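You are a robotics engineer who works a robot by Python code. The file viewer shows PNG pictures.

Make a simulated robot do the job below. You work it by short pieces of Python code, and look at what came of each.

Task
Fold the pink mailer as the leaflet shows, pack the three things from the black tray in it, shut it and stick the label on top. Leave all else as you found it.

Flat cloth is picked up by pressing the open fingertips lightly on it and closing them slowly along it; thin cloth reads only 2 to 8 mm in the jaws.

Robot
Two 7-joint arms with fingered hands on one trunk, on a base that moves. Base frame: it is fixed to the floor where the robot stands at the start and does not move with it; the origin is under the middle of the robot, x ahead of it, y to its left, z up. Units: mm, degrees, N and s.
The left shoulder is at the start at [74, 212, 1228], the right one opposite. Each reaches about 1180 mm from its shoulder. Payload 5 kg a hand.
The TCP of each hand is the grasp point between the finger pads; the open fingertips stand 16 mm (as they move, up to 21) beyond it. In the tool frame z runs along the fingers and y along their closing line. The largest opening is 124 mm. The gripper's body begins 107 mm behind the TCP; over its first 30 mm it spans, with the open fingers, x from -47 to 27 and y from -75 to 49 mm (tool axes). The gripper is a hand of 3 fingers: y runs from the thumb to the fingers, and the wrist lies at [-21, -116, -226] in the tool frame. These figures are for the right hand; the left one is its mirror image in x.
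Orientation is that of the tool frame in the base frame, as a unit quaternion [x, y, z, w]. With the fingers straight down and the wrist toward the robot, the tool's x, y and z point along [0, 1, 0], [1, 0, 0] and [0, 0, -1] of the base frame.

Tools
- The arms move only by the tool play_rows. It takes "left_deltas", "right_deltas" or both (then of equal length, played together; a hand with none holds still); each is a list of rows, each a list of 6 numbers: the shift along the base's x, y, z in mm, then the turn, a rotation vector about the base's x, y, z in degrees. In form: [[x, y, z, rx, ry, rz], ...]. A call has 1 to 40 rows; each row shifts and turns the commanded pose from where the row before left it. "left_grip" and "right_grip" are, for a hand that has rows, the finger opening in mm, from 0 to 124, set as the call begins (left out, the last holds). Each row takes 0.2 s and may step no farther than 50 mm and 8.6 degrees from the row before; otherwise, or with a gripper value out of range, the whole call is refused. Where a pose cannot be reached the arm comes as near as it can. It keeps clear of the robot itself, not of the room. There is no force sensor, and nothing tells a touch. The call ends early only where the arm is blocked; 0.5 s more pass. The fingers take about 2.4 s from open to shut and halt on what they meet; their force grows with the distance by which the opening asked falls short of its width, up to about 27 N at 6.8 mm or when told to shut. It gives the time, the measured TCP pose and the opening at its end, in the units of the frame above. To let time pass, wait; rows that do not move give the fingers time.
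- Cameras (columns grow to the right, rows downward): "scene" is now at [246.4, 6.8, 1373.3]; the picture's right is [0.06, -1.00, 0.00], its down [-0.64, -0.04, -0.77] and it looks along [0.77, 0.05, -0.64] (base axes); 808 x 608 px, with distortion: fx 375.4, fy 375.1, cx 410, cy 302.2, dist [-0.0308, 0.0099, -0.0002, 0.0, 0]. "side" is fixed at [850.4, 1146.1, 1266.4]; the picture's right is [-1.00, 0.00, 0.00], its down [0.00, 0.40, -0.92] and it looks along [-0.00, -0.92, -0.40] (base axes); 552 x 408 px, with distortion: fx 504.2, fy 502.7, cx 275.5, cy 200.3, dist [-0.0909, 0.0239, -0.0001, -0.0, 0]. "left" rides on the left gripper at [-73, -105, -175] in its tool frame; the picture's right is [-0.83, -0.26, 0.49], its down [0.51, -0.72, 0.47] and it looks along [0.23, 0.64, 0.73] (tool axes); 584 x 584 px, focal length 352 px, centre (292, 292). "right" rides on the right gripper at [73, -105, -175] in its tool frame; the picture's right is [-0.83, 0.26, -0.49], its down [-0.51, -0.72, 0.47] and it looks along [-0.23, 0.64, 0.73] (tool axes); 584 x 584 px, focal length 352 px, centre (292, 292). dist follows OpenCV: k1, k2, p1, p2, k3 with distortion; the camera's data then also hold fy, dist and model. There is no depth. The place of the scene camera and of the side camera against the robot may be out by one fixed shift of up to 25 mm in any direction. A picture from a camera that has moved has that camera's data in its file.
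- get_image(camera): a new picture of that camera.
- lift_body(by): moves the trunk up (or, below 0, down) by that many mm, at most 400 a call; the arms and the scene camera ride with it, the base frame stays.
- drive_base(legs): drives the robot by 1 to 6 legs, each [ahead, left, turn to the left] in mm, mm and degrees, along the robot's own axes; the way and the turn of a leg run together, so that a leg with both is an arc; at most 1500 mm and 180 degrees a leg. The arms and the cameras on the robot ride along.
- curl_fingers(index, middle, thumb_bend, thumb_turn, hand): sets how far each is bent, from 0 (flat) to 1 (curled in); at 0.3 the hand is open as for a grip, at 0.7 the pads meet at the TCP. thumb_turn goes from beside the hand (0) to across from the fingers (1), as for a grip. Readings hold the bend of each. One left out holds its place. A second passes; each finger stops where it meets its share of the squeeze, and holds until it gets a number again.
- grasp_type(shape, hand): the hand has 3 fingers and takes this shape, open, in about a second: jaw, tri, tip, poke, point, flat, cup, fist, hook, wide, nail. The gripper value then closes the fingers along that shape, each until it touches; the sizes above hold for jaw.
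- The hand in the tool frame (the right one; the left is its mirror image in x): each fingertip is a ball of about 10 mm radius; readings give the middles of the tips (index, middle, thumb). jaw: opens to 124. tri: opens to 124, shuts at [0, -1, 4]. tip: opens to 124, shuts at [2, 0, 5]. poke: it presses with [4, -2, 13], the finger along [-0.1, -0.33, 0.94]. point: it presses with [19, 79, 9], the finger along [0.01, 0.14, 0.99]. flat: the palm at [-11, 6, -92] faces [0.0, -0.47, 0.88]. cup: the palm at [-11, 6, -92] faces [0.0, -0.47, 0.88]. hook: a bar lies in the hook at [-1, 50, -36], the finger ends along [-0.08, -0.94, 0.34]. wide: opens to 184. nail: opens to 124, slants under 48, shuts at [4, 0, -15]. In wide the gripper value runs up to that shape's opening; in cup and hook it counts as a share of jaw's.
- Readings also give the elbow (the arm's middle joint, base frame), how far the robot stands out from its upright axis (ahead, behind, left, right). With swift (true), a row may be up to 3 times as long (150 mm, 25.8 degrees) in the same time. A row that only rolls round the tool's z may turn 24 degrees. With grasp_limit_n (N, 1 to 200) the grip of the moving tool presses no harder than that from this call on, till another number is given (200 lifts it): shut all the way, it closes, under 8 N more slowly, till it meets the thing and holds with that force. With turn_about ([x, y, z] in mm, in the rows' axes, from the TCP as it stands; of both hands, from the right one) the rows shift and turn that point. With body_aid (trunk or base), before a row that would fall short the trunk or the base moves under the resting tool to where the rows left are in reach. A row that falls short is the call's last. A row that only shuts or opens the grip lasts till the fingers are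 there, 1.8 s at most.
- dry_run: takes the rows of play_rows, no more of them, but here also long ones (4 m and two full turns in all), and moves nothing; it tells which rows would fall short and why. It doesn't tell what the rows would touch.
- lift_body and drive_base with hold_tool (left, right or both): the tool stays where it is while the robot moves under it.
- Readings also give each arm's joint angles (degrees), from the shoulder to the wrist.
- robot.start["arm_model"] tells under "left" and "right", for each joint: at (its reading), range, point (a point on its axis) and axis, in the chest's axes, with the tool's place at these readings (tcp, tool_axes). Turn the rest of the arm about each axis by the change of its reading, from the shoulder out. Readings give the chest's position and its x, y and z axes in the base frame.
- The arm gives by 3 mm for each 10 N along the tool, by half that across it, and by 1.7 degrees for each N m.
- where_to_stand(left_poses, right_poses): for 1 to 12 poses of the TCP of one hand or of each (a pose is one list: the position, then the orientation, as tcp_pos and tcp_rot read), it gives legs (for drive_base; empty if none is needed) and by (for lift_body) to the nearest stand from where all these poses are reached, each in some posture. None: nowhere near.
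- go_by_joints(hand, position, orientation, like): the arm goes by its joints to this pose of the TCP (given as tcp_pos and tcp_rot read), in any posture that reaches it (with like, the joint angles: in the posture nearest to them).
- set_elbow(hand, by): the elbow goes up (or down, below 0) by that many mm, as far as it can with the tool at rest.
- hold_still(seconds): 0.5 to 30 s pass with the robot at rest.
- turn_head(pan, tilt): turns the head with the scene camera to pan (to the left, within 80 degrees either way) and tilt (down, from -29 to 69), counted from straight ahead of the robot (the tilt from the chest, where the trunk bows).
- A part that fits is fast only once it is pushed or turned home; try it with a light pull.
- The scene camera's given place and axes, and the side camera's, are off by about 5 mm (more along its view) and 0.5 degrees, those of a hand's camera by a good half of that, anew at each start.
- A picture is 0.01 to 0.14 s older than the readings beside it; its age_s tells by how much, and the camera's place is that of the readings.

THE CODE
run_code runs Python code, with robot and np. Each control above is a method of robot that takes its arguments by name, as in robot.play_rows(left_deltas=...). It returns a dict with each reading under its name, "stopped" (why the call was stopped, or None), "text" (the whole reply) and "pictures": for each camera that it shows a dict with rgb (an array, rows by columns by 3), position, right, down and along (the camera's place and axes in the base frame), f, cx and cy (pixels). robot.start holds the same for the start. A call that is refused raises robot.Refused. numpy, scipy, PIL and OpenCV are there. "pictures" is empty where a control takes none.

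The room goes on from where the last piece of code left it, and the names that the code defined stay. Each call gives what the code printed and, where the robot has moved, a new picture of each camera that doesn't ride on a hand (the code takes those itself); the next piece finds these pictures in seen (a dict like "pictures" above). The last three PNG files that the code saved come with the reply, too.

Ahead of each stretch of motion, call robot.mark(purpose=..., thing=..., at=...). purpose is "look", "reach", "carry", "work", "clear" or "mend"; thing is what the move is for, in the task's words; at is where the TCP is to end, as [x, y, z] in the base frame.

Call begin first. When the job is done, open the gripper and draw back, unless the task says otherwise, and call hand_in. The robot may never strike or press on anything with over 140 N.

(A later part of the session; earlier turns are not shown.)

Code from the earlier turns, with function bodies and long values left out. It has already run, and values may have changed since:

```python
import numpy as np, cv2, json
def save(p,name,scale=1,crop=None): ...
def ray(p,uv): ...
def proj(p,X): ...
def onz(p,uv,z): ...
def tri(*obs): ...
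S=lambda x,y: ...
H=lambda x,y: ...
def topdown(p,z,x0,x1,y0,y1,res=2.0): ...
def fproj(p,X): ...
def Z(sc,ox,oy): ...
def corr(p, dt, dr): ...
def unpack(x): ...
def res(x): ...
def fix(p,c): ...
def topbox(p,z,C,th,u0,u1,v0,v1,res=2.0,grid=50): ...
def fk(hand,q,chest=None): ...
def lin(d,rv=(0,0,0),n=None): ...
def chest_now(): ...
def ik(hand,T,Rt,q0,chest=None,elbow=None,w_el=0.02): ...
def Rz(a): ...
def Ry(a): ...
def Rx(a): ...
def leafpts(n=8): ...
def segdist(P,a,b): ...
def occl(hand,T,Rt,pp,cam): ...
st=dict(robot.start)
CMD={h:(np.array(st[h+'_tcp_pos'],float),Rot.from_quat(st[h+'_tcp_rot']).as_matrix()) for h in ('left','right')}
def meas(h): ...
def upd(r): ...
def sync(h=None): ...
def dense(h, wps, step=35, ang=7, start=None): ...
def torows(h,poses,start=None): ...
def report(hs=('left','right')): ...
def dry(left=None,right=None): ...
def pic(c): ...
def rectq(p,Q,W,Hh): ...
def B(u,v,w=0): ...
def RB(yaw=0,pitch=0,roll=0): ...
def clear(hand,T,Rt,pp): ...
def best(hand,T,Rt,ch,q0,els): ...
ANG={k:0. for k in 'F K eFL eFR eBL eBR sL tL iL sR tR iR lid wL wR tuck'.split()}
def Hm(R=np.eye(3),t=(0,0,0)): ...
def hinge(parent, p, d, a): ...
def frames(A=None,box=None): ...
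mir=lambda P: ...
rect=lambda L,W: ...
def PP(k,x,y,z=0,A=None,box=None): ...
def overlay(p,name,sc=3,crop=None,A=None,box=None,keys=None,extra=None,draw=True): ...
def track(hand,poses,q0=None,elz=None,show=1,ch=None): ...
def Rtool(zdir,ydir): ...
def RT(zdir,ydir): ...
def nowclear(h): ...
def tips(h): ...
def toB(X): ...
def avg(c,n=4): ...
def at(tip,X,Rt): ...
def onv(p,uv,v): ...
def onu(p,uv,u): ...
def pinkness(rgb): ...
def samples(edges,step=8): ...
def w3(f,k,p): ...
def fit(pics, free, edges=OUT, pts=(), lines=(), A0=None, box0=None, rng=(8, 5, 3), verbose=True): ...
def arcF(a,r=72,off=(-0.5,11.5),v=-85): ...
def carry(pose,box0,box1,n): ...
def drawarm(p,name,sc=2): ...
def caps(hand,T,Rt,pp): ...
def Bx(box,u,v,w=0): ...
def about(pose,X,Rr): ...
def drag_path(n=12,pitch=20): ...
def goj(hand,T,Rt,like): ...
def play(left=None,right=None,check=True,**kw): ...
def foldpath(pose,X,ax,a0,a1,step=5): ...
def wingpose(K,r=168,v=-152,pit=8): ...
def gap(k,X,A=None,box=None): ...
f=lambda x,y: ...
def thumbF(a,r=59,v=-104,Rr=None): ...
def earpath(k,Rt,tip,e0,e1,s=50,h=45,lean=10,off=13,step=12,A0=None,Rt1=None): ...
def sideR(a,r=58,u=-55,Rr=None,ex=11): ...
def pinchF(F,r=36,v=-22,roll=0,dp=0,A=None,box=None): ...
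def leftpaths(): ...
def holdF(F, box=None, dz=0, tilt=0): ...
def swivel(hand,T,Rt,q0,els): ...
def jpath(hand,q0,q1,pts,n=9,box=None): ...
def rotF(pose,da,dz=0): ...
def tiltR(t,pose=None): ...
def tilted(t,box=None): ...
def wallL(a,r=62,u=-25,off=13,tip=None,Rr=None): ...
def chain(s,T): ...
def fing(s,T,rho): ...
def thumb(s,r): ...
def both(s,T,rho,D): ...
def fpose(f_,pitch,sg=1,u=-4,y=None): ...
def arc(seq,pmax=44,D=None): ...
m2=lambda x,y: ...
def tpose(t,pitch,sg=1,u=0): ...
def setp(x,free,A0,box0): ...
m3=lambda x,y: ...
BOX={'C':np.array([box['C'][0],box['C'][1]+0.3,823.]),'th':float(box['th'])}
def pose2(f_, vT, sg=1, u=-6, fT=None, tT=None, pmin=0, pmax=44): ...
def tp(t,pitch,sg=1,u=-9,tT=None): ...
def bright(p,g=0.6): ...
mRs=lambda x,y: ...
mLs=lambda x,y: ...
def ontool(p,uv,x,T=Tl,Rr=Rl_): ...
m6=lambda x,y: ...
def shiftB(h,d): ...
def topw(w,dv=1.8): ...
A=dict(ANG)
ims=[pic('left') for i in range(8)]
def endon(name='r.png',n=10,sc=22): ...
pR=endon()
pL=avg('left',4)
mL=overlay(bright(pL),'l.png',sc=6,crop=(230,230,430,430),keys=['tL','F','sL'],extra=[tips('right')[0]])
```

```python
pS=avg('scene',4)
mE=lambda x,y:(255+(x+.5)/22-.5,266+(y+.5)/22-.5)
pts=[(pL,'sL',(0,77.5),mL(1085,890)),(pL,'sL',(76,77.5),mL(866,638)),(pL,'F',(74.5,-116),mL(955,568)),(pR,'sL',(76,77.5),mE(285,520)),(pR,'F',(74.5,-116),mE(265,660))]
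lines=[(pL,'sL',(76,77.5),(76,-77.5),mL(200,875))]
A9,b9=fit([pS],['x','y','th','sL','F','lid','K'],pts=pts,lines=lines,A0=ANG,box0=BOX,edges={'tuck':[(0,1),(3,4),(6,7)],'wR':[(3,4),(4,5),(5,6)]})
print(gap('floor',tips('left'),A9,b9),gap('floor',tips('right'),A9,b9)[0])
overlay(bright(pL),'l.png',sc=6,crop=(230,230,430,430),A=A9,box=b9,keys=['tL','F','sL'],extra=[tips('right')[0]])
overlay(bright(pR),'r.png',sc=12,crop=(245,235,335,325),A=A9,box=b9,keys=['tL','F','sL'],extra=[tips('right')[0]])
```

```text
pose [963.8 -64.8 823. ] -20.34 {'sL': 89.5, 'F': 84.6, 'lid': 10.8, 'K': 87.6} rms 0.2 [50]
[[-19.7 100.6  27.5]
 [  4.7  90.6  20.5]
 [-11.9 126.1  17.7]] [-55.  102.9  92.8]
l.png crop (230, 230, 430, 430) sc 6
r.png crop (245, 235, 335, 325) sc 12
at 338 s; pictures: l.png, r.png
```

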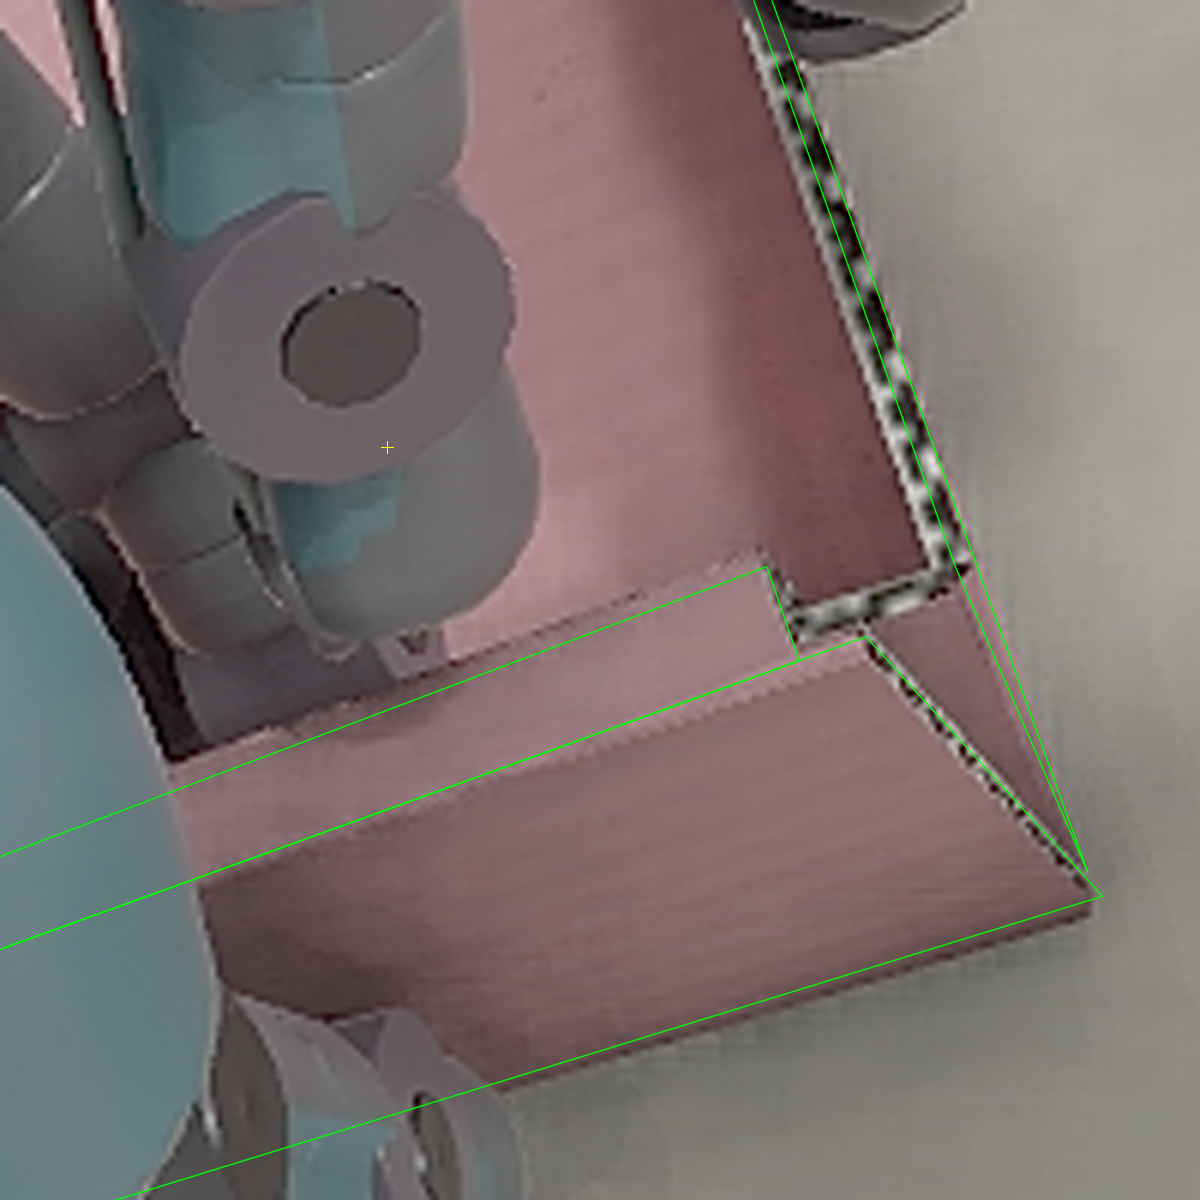

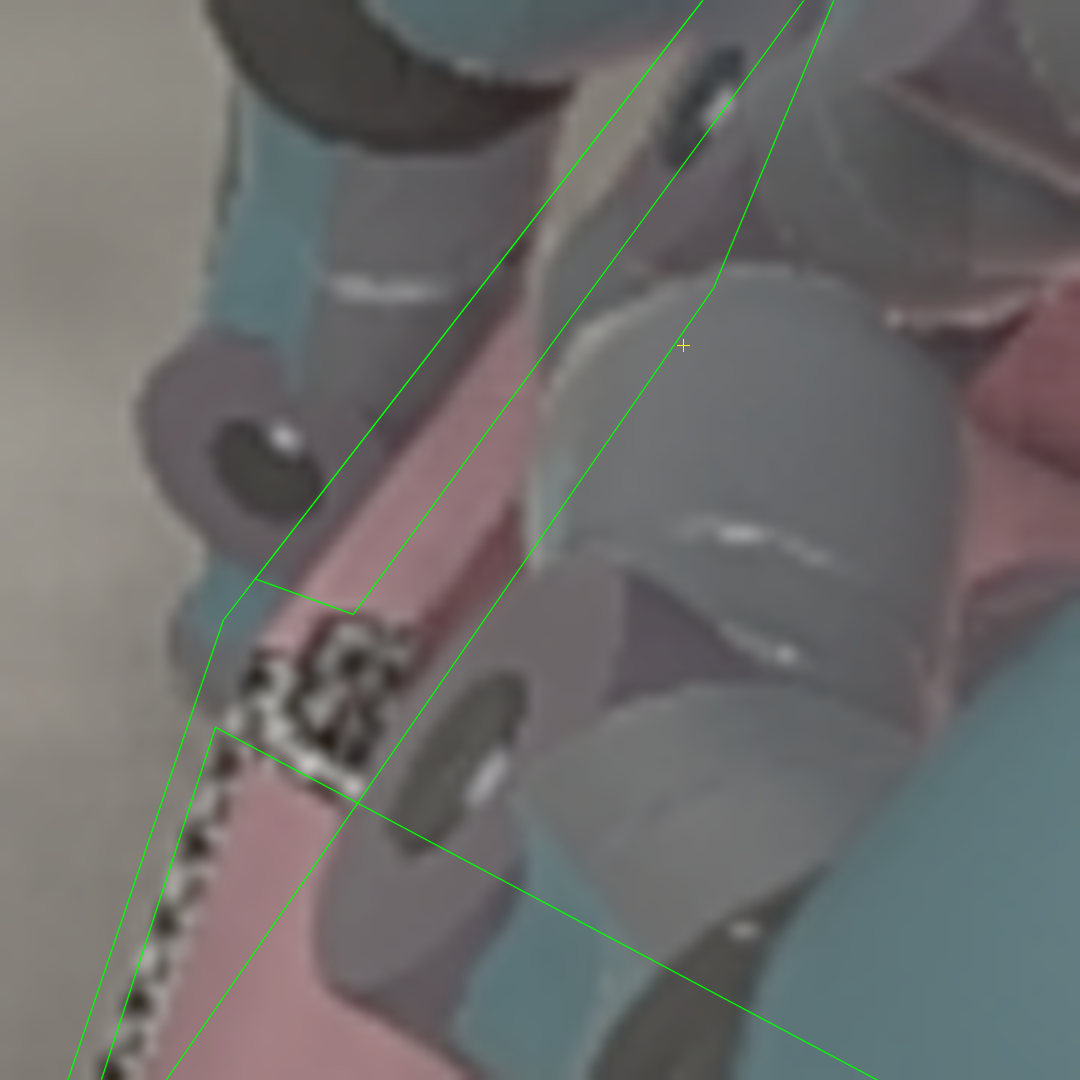

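```python
BOX.update(C=Bx(b9,0,-3,0),th=b9['th'])
for k in ('sL','F','K','lid'): ANG[k]=A9[k]
X0=tips('right')[0]; tp0=toB(X0); print(tp0,meas('right')[0]-CMD['right'][0])
base=about(CMD['right'],X0,Rz(18))
def topw(w,v=111.2,u=-57): return (base[0]+Rz(BOX['th'])@(np.array([u,v,w])-tp0),base[1])
r=play(right=dense('right',[topw(92)+(3,)],ang=5),quiet=True); print(toB(tips('right')[0]),st['right_fingertips'][0],meas('right')[0]-CMD['right'][0])
pR=endon('r0.png')
pL=avg('left',4)
mL=overlay(bright(pL),'l.png',sc=6,crop=(230,230,430,430),keys=['tL','F','sL'],extra=[tips('right')[0]])
overlay(bright(pR),'r.png',sc=12,crop=(245,235,335,325),keys=['tL','F','sL'],extra=[tips('right')[0],tips('right')[0]-[0,0,14]])
```

```text
[-55.  105.9  92.8] [ 0.9 -0.7 -1.3]
[-56.5 112.6  92.7] [19.2, 76.0, -0.2] [ 2.1  0.6 -0.7]
r0.png crop (np.int64(253), np.int64(263), np.int64(301), np.int64(311)) sc 22
per mm: -v [21.3 18.4] up [  8.1 -20.8]
l.png crop (230, 230, 430, 430) sc 6
r.png crop (245, 235, 335, 325) sc 12
at 340 s; pictures: scene, side, r0.png, l.png, r.png
```

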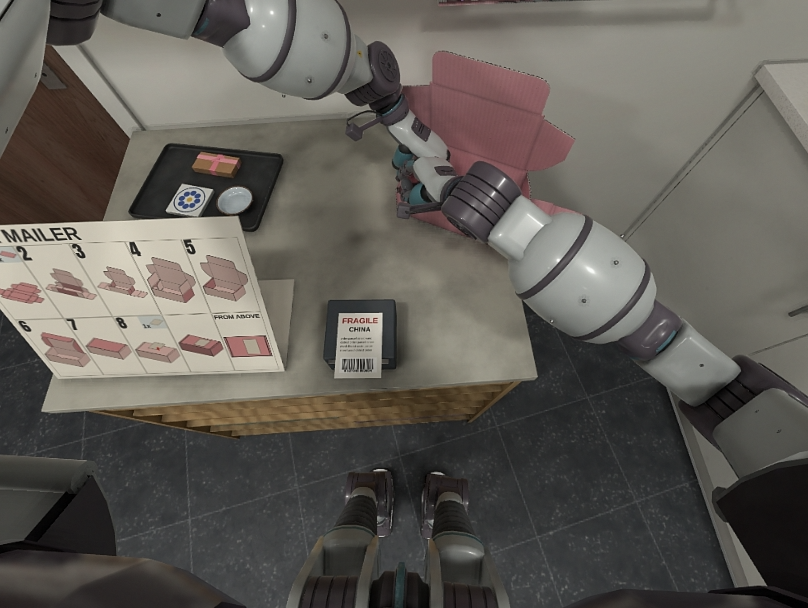

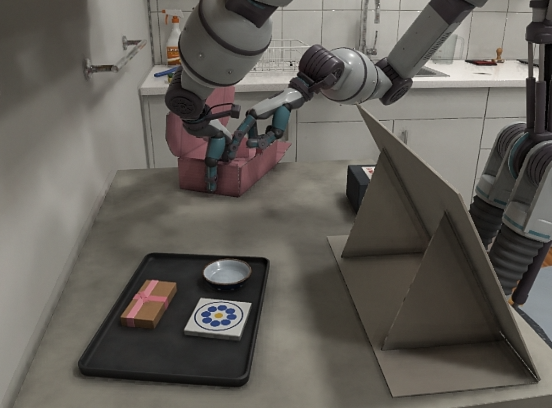

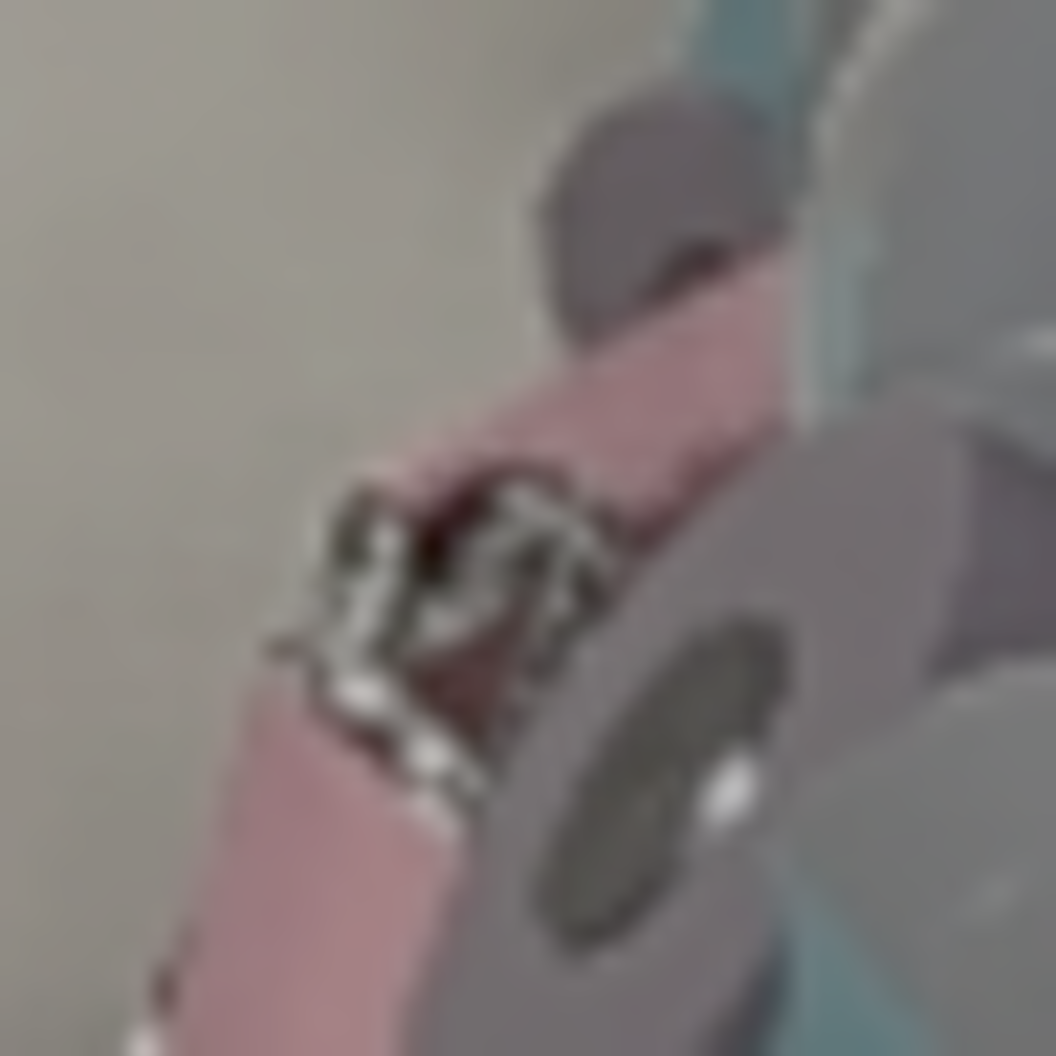

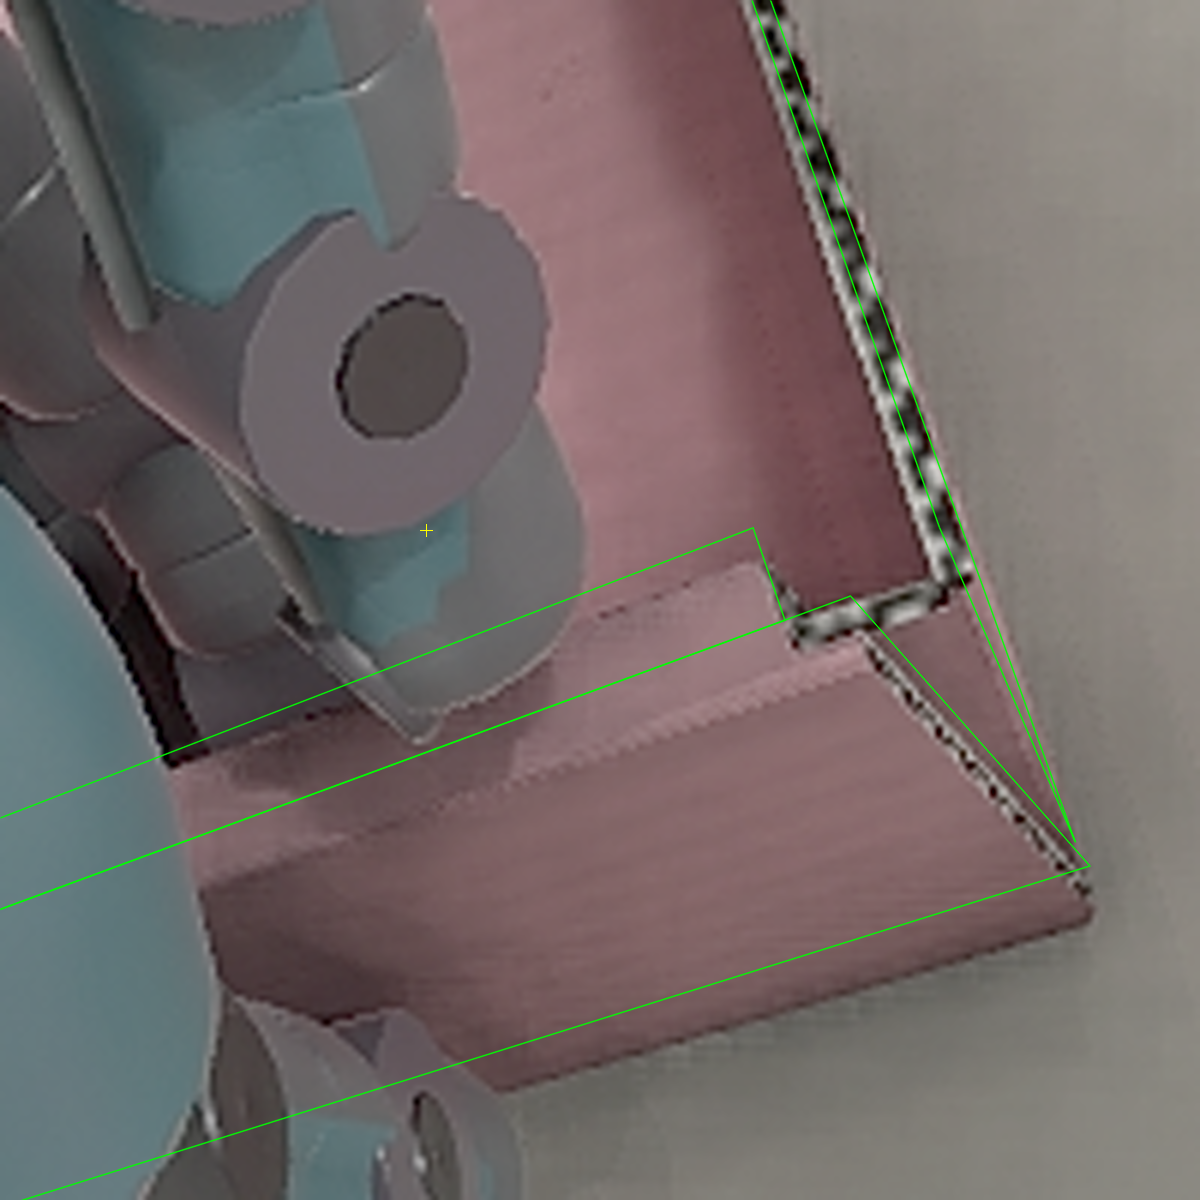

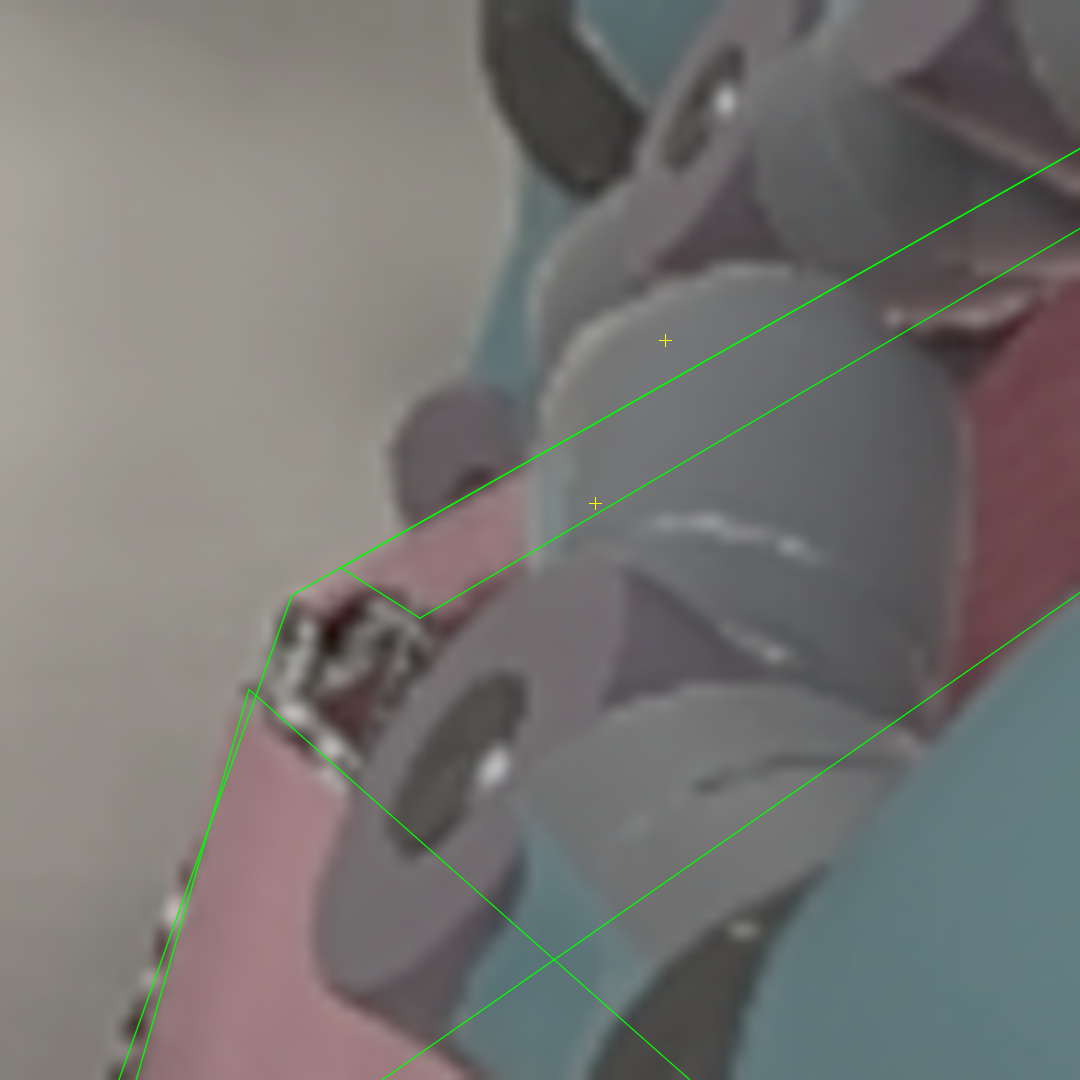

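```python
r=play(right=dense('right',[topw(87)+(3,),topw(74)+(3.5,)]),quiet=True); print(toB(tips('right')[0]),st['right_fingertips'][0],meas('right')[0]-CMD['right'][0],toB(tips('left')))
p1=endon('r1.png')
r=play(left=[CMD['left']]*3,grasp_limit_n=6,quiet=True); print(toB(tips('right')[0]),st['right_fingertips'][0],meas('right')[0]-CMD['right'][0],toB(tips('left')),st['left_bend'])
p2=endon('r2.png')
pL=avg('left',4)
mL=overlay(bright(pL),'l.png',sc=6,crop=(230,230,430,430),keys=['tL','F','sL'],extra=[tips('right')[0]])
```

```text
[-55.2 116.5  83.5] [20.5, 79.6, -1.0] [1.9 2.5 4.1] [[-20.8 104.6  27.6]
 [  4.1  93.5  20.2]
 [-12.3 130.2  17.9]]
r1.png crop (np.int64(258), np.int64(254), np.int64(306), np.int64(302)) sc 22
per mm: -v [22.4 18.3] up [  8.6 -22.7]
[-54.5 114.6  84. ] [18.9, 78.0, -0.4] [3.1 2.3 5.6] [[-20.5 103.9  29.2]
 [  4.3  92.9  21.8]
 [-12.  129.5  19.5]] [0.77, 0.73, 0.6, 1.0]
r2.png crop (np.int64(258), np.int64(254), np.int64(306), np.int64(302)) sc 22
per mm: -v [22.2 18. ] up [  8.5 -22.6]
l.png crop (230, 230, 430, 430) sc 6
at 343 s; pictures: scene, side, r1.png, r2.png, l.png
```

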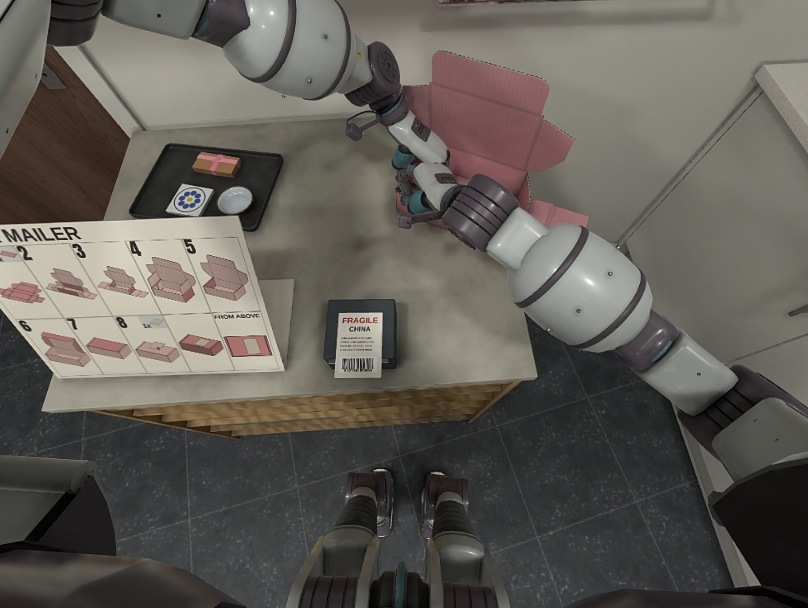

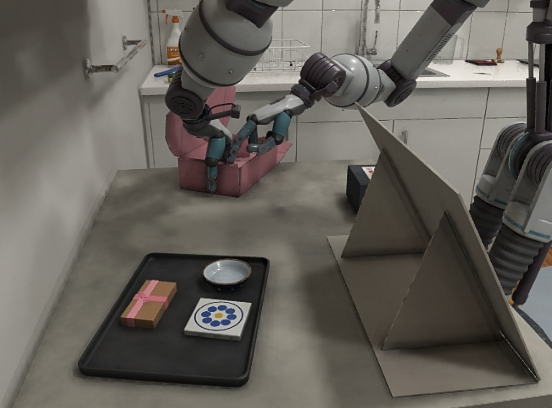

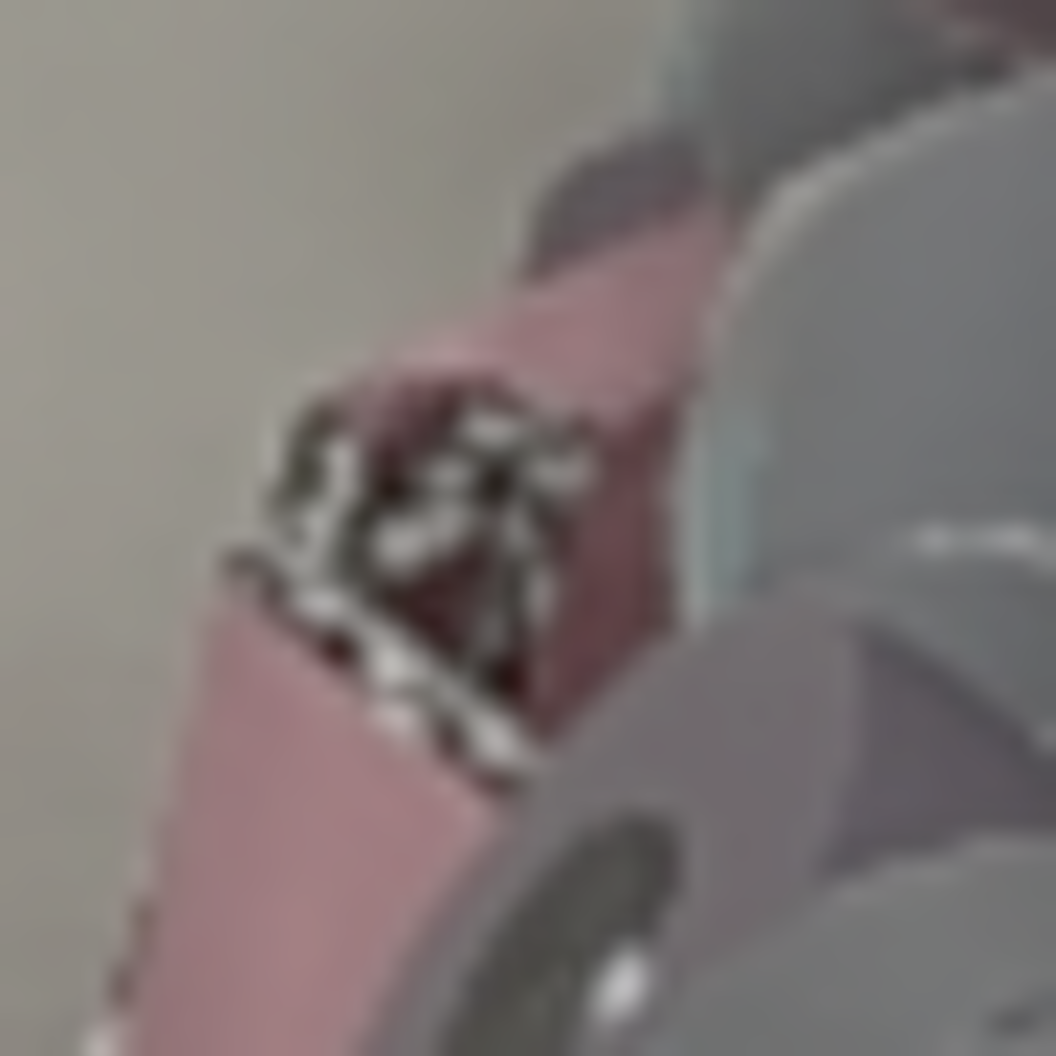

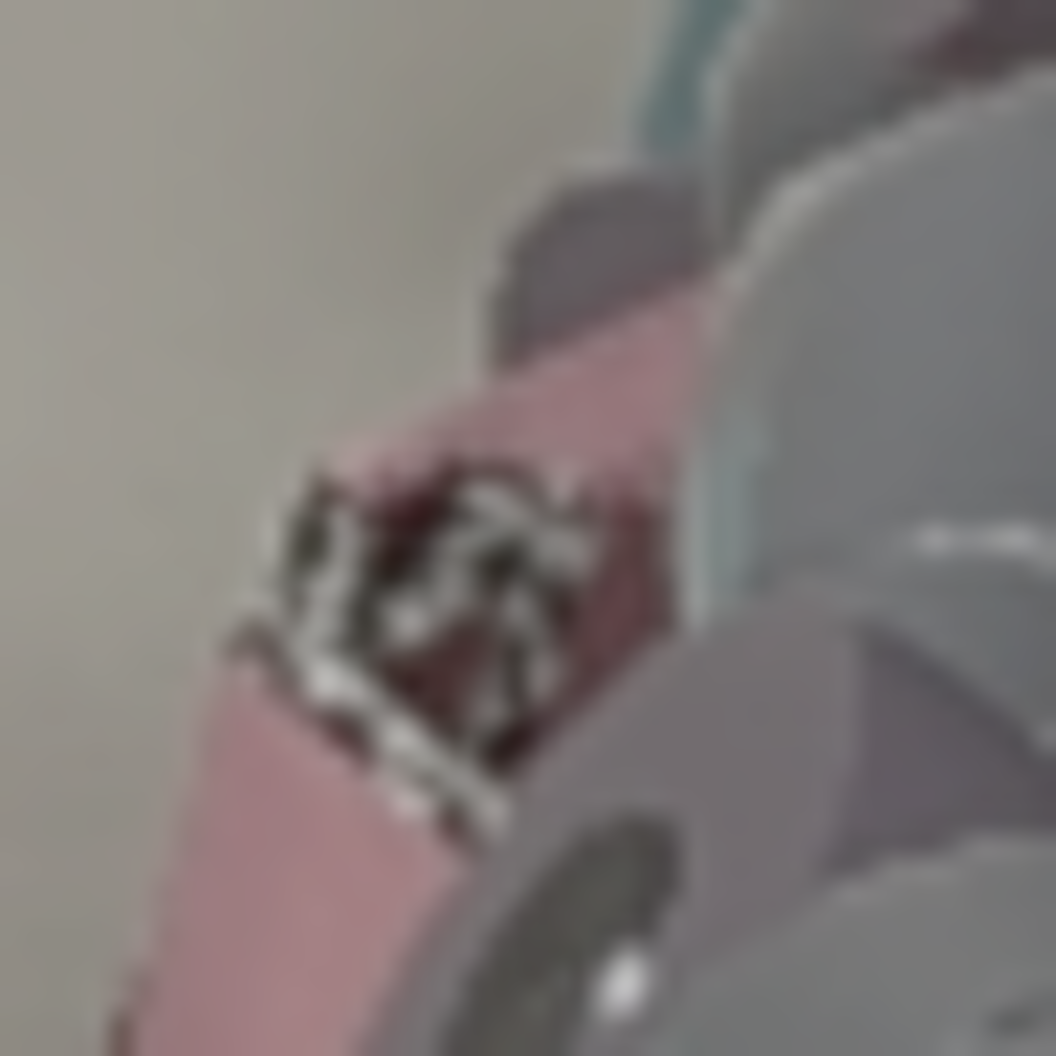

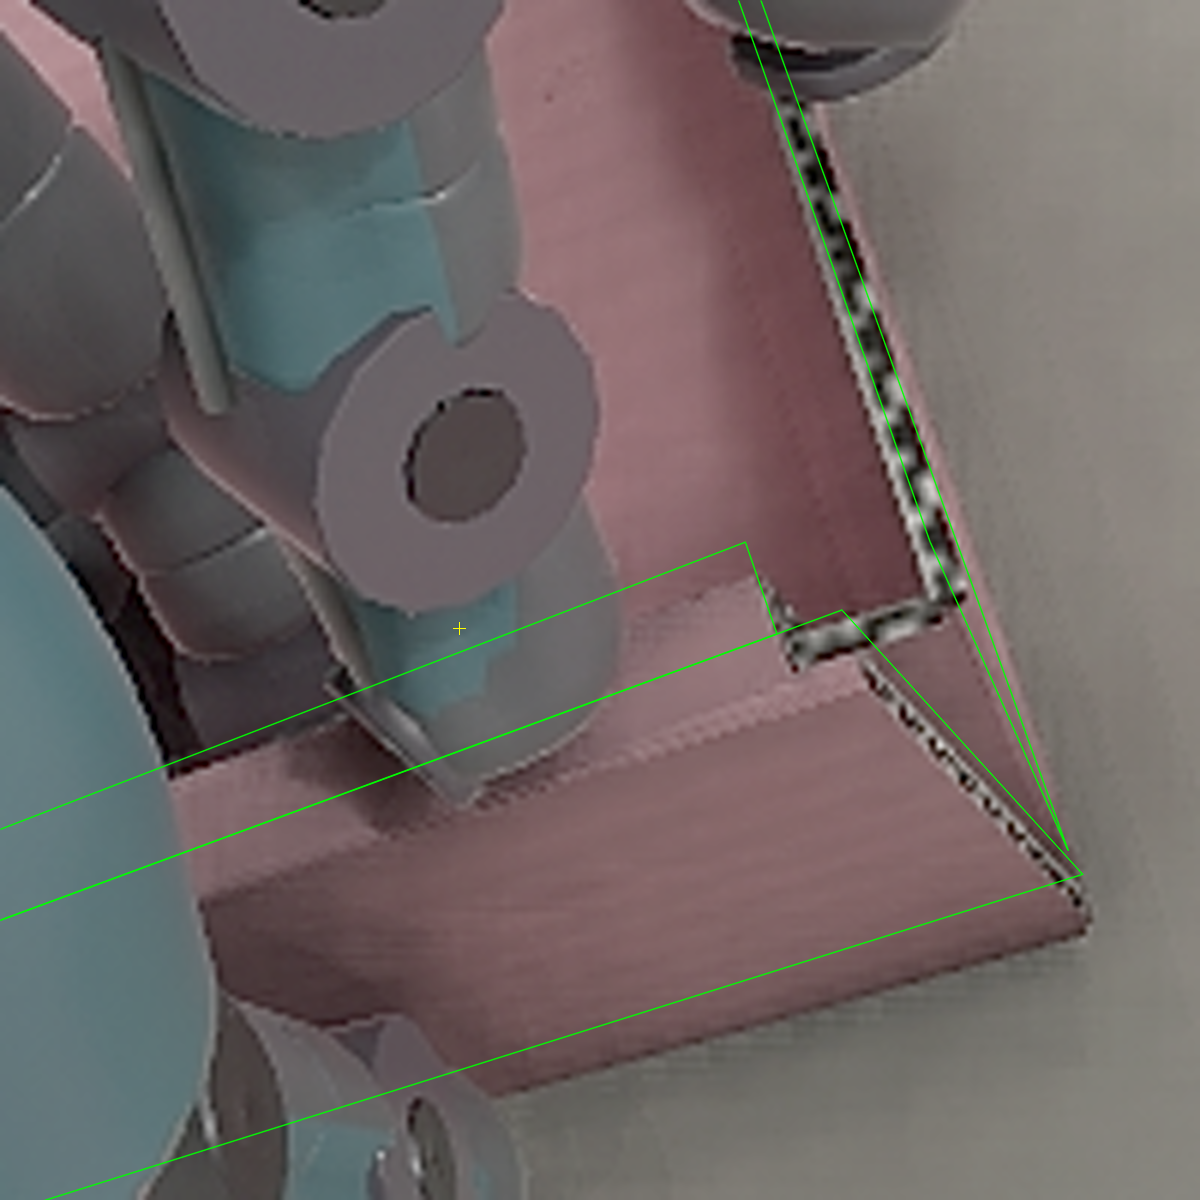

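```python
r=play(right=dense('right',[topw(63,109.5)+(3.5,)]),quiet=True); print(toB(tips('right')[0]),st['right_fingertips'][0],meas('right')[0]-CMD['right'][0],toB(tips('left')))
p1=endon('r1.png')
r=upd(robot.curl_fingers(index=.755,middle=.755,hand='left')); print(toB(tips('right')[0]),st['right_fingertips'][0],meas('right')[0]-CMD['right'][0],toB(tips('left')),st['left_bend'])
p2=endon('r2.png')
pL=avg('left',4)
mL=overlay(bright(pL),'l.png',sc=6,crop=(230,230,430,430),keys=['tL','F','sL'],extra=[tips('right')[0]])
```

```text
[-54.7 114.2  82.6] [21.0, 80.1, -1.1] [ 2.5  1.5 11.2] [[-20.6 104.1  29.2]
 [  4.3  93.1  21.8]
 [-12.1 129.7  19.5]]
r1.png crop (np.int64(258), np.int64(251), np.int64(306), np.int64(299)) sc 22
per mm: -v [22.7 17.8] up [  8.6 -23.7]
[-55.6 111.8  83.4] [18.0, 77.7, 0.3] [ 2.5  2.2 14.2] [[-19.4 100.6  24.7]
 [  3.3  98.   26.1]
 [-10.4 130.9  19.8]] [0.75, 0.75, 0.6, 1.0]
r2.png crop (np.int64(255), np.int64(253), np.int64(303), np.int64(301)) sc 22
per mm: -v [22.5 17.8] up [  8.5 -23.6]
l.png crop (230, 230, 430, 430) sc 6
at 346 s; pictures: scene, side, r1.png, r2.png, l.png
```

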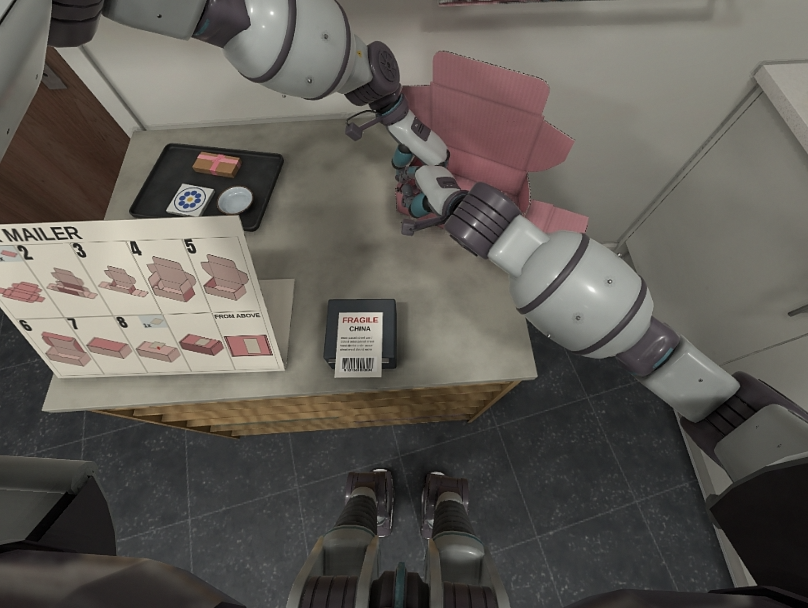

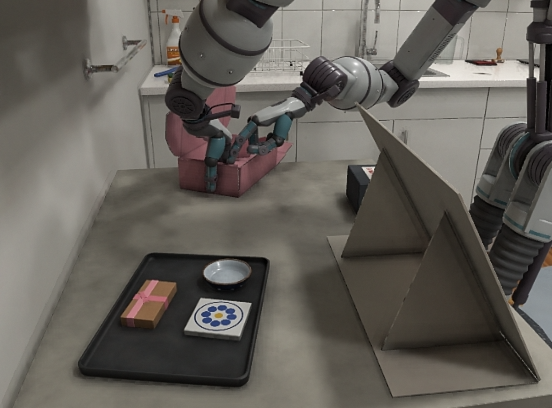

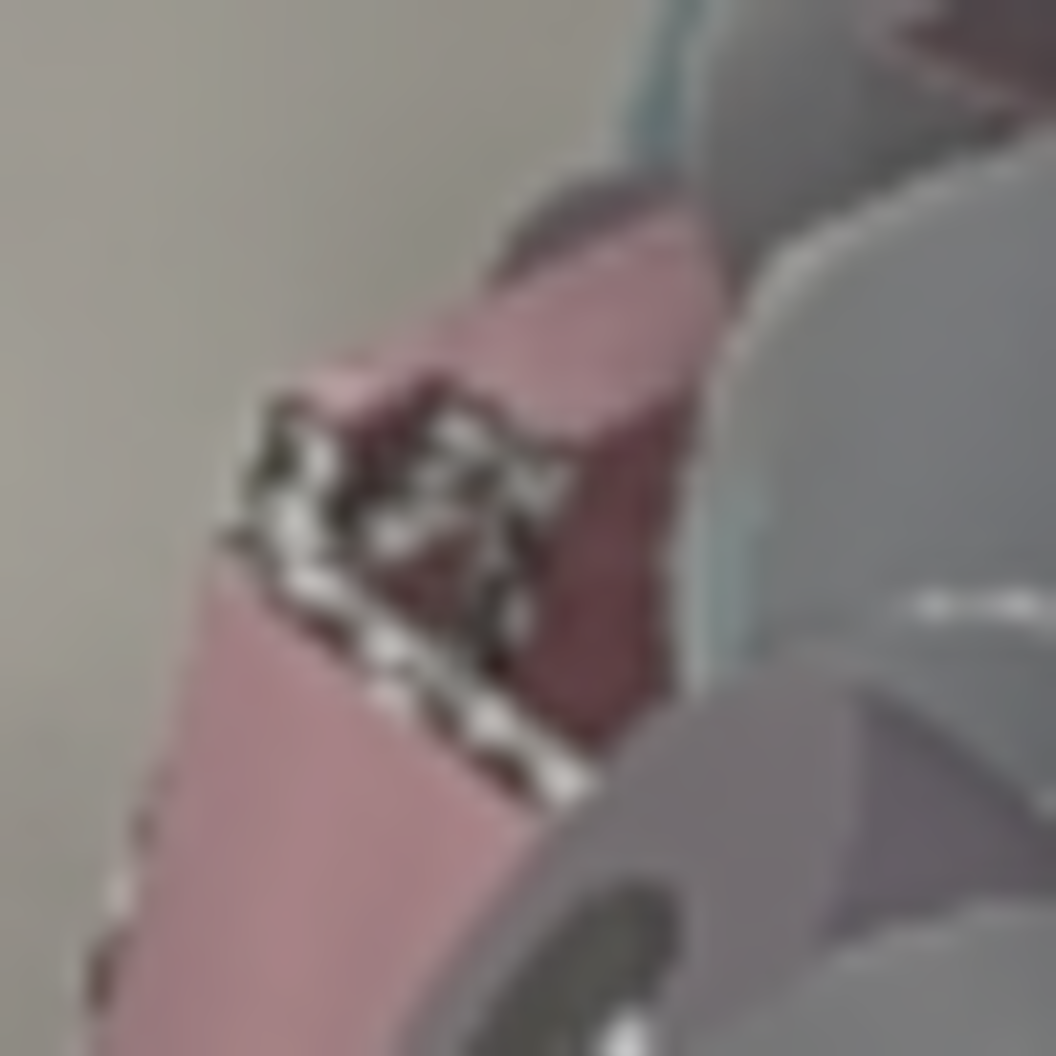

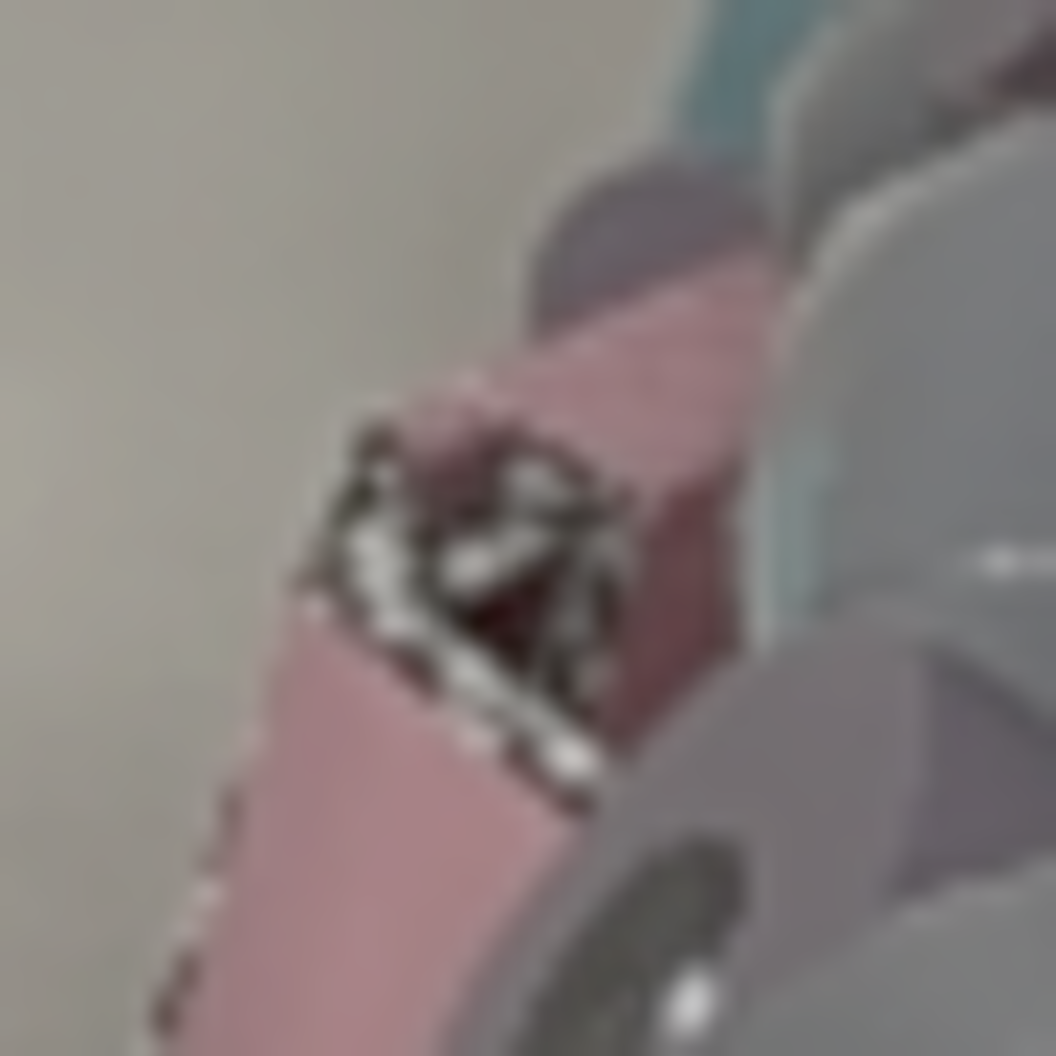

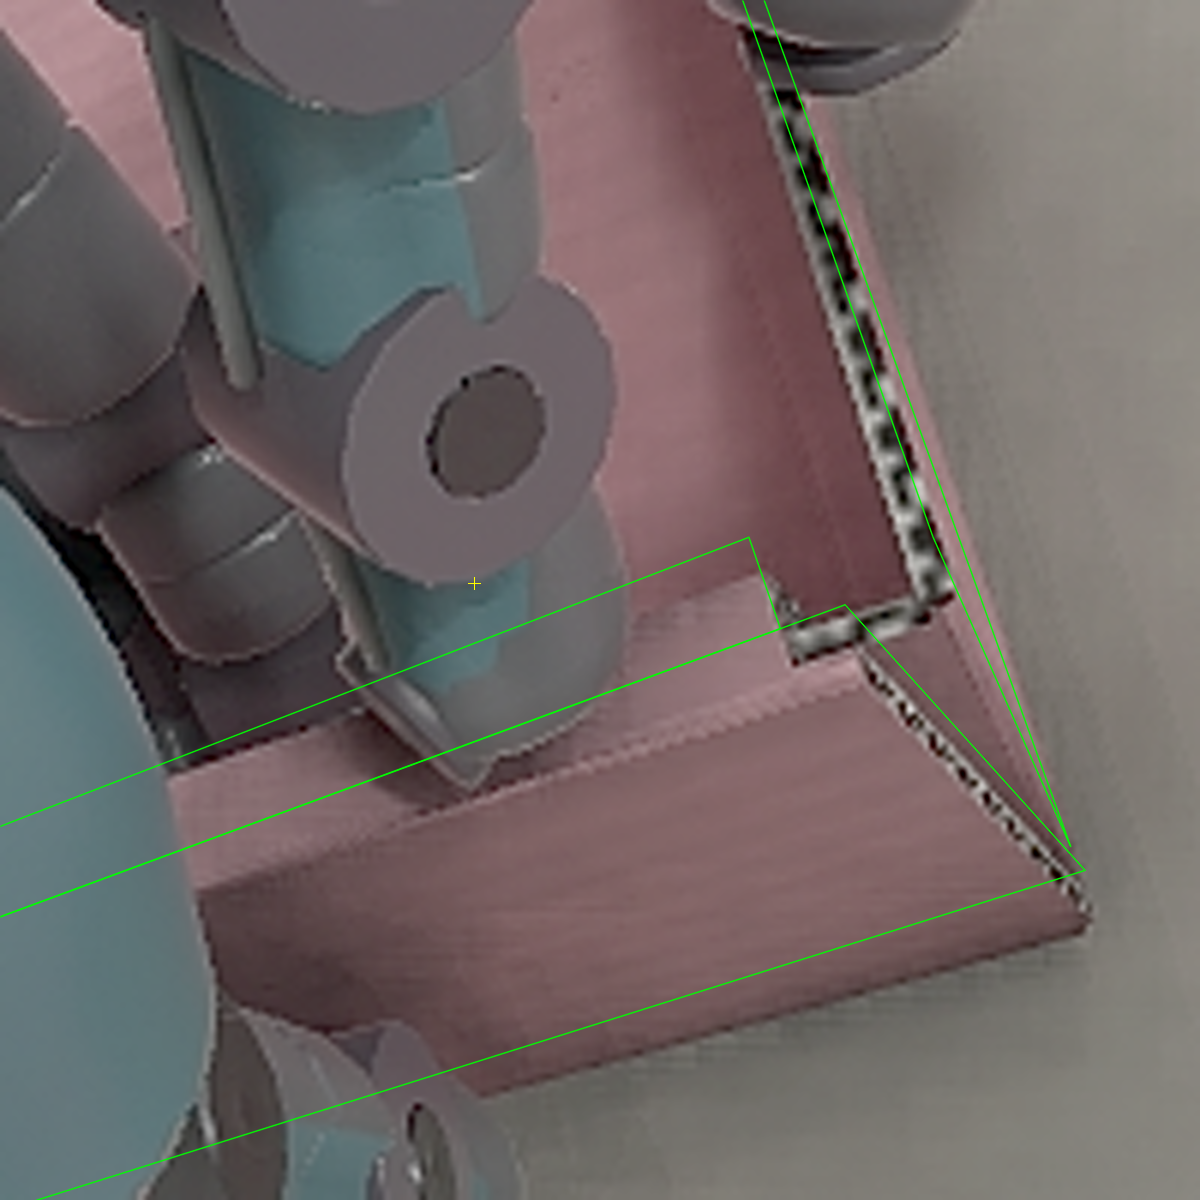

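```python
r=play(left=[CMD['left']],grasp_limit_n=200,quiet=True)
r=upd(robot.curl_fingers(index=.8,middle=.8,hand='left')); print(toB(tips('right')[0]),toB(tips('left')),st['left_bend'])
print(st['right_bend'])
r=upd(robot.curl_fingers(thumb_bend=.3,hand='right')); print(st['right_bend'],toB(tips('right')),meas('right')[0]-CMD['right'][0],toB(tips('left')))
p1=avg('right',8); overlay(bright(p1),'r1.png',sc=7,crop=(240,200,420,360),draw=False)
r=upd(robot.curl_fingers(index=.58,middle=.58,hand='left')); print(toB(tips('right')[0]),meas('right')[0]-CMD['right'][0],toB(tips('left')),st['left_bend'])
p2=avg('right',8); overlay(bright(p2),'r2.png',sc=7,crop=(240,200,420,360),draw=False,extra=[B(25,112,0),B(55,112,0),B(77,112,0)])
pL=avg('left',4)
mL=overlay(bright(pL),'l.png',sc=6,crop=(230,230,430,430),draw=False)
```

```text
[-56.1 111.9  83.4] [[-18.9 103.5  29.7]
 [  2.6 107.4  36.9]
 [-10.  134.7  17.7]] [0.78, 0.8, 0.6, 1.0]
[0.28, 1.0, 1.0, 0.87]
[0.26, 1.0, 0.78, 0.87] [[ -56.2  114.7   81.8]
 [-120.1   24.4  117.3]
 [-132.8   79.    62.7]] [1.6 2.7 9.9] [[-19.7 104.2  30.7]
 [  1.1 109.8  38.5]
 [-13.1 136.8  18.8]]
r1.png crop (240, 200, 420, 360) sc 7
[-54.  115.   80.4] [0.3 0.2 7.6] [[-13.   66.   12.4]
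 [  7.9  70.6  11.8]
 [-10.3 137.8  18.9]] [0.57, 0.58, 0.52, 1.0]
r2.png crop (240, 200, 420, 360) sc 7
l.png crop (230, 230, 430, 430) sc 6
at 350 s; pictures: scene, side, r1.png, r2.png, l.png
```

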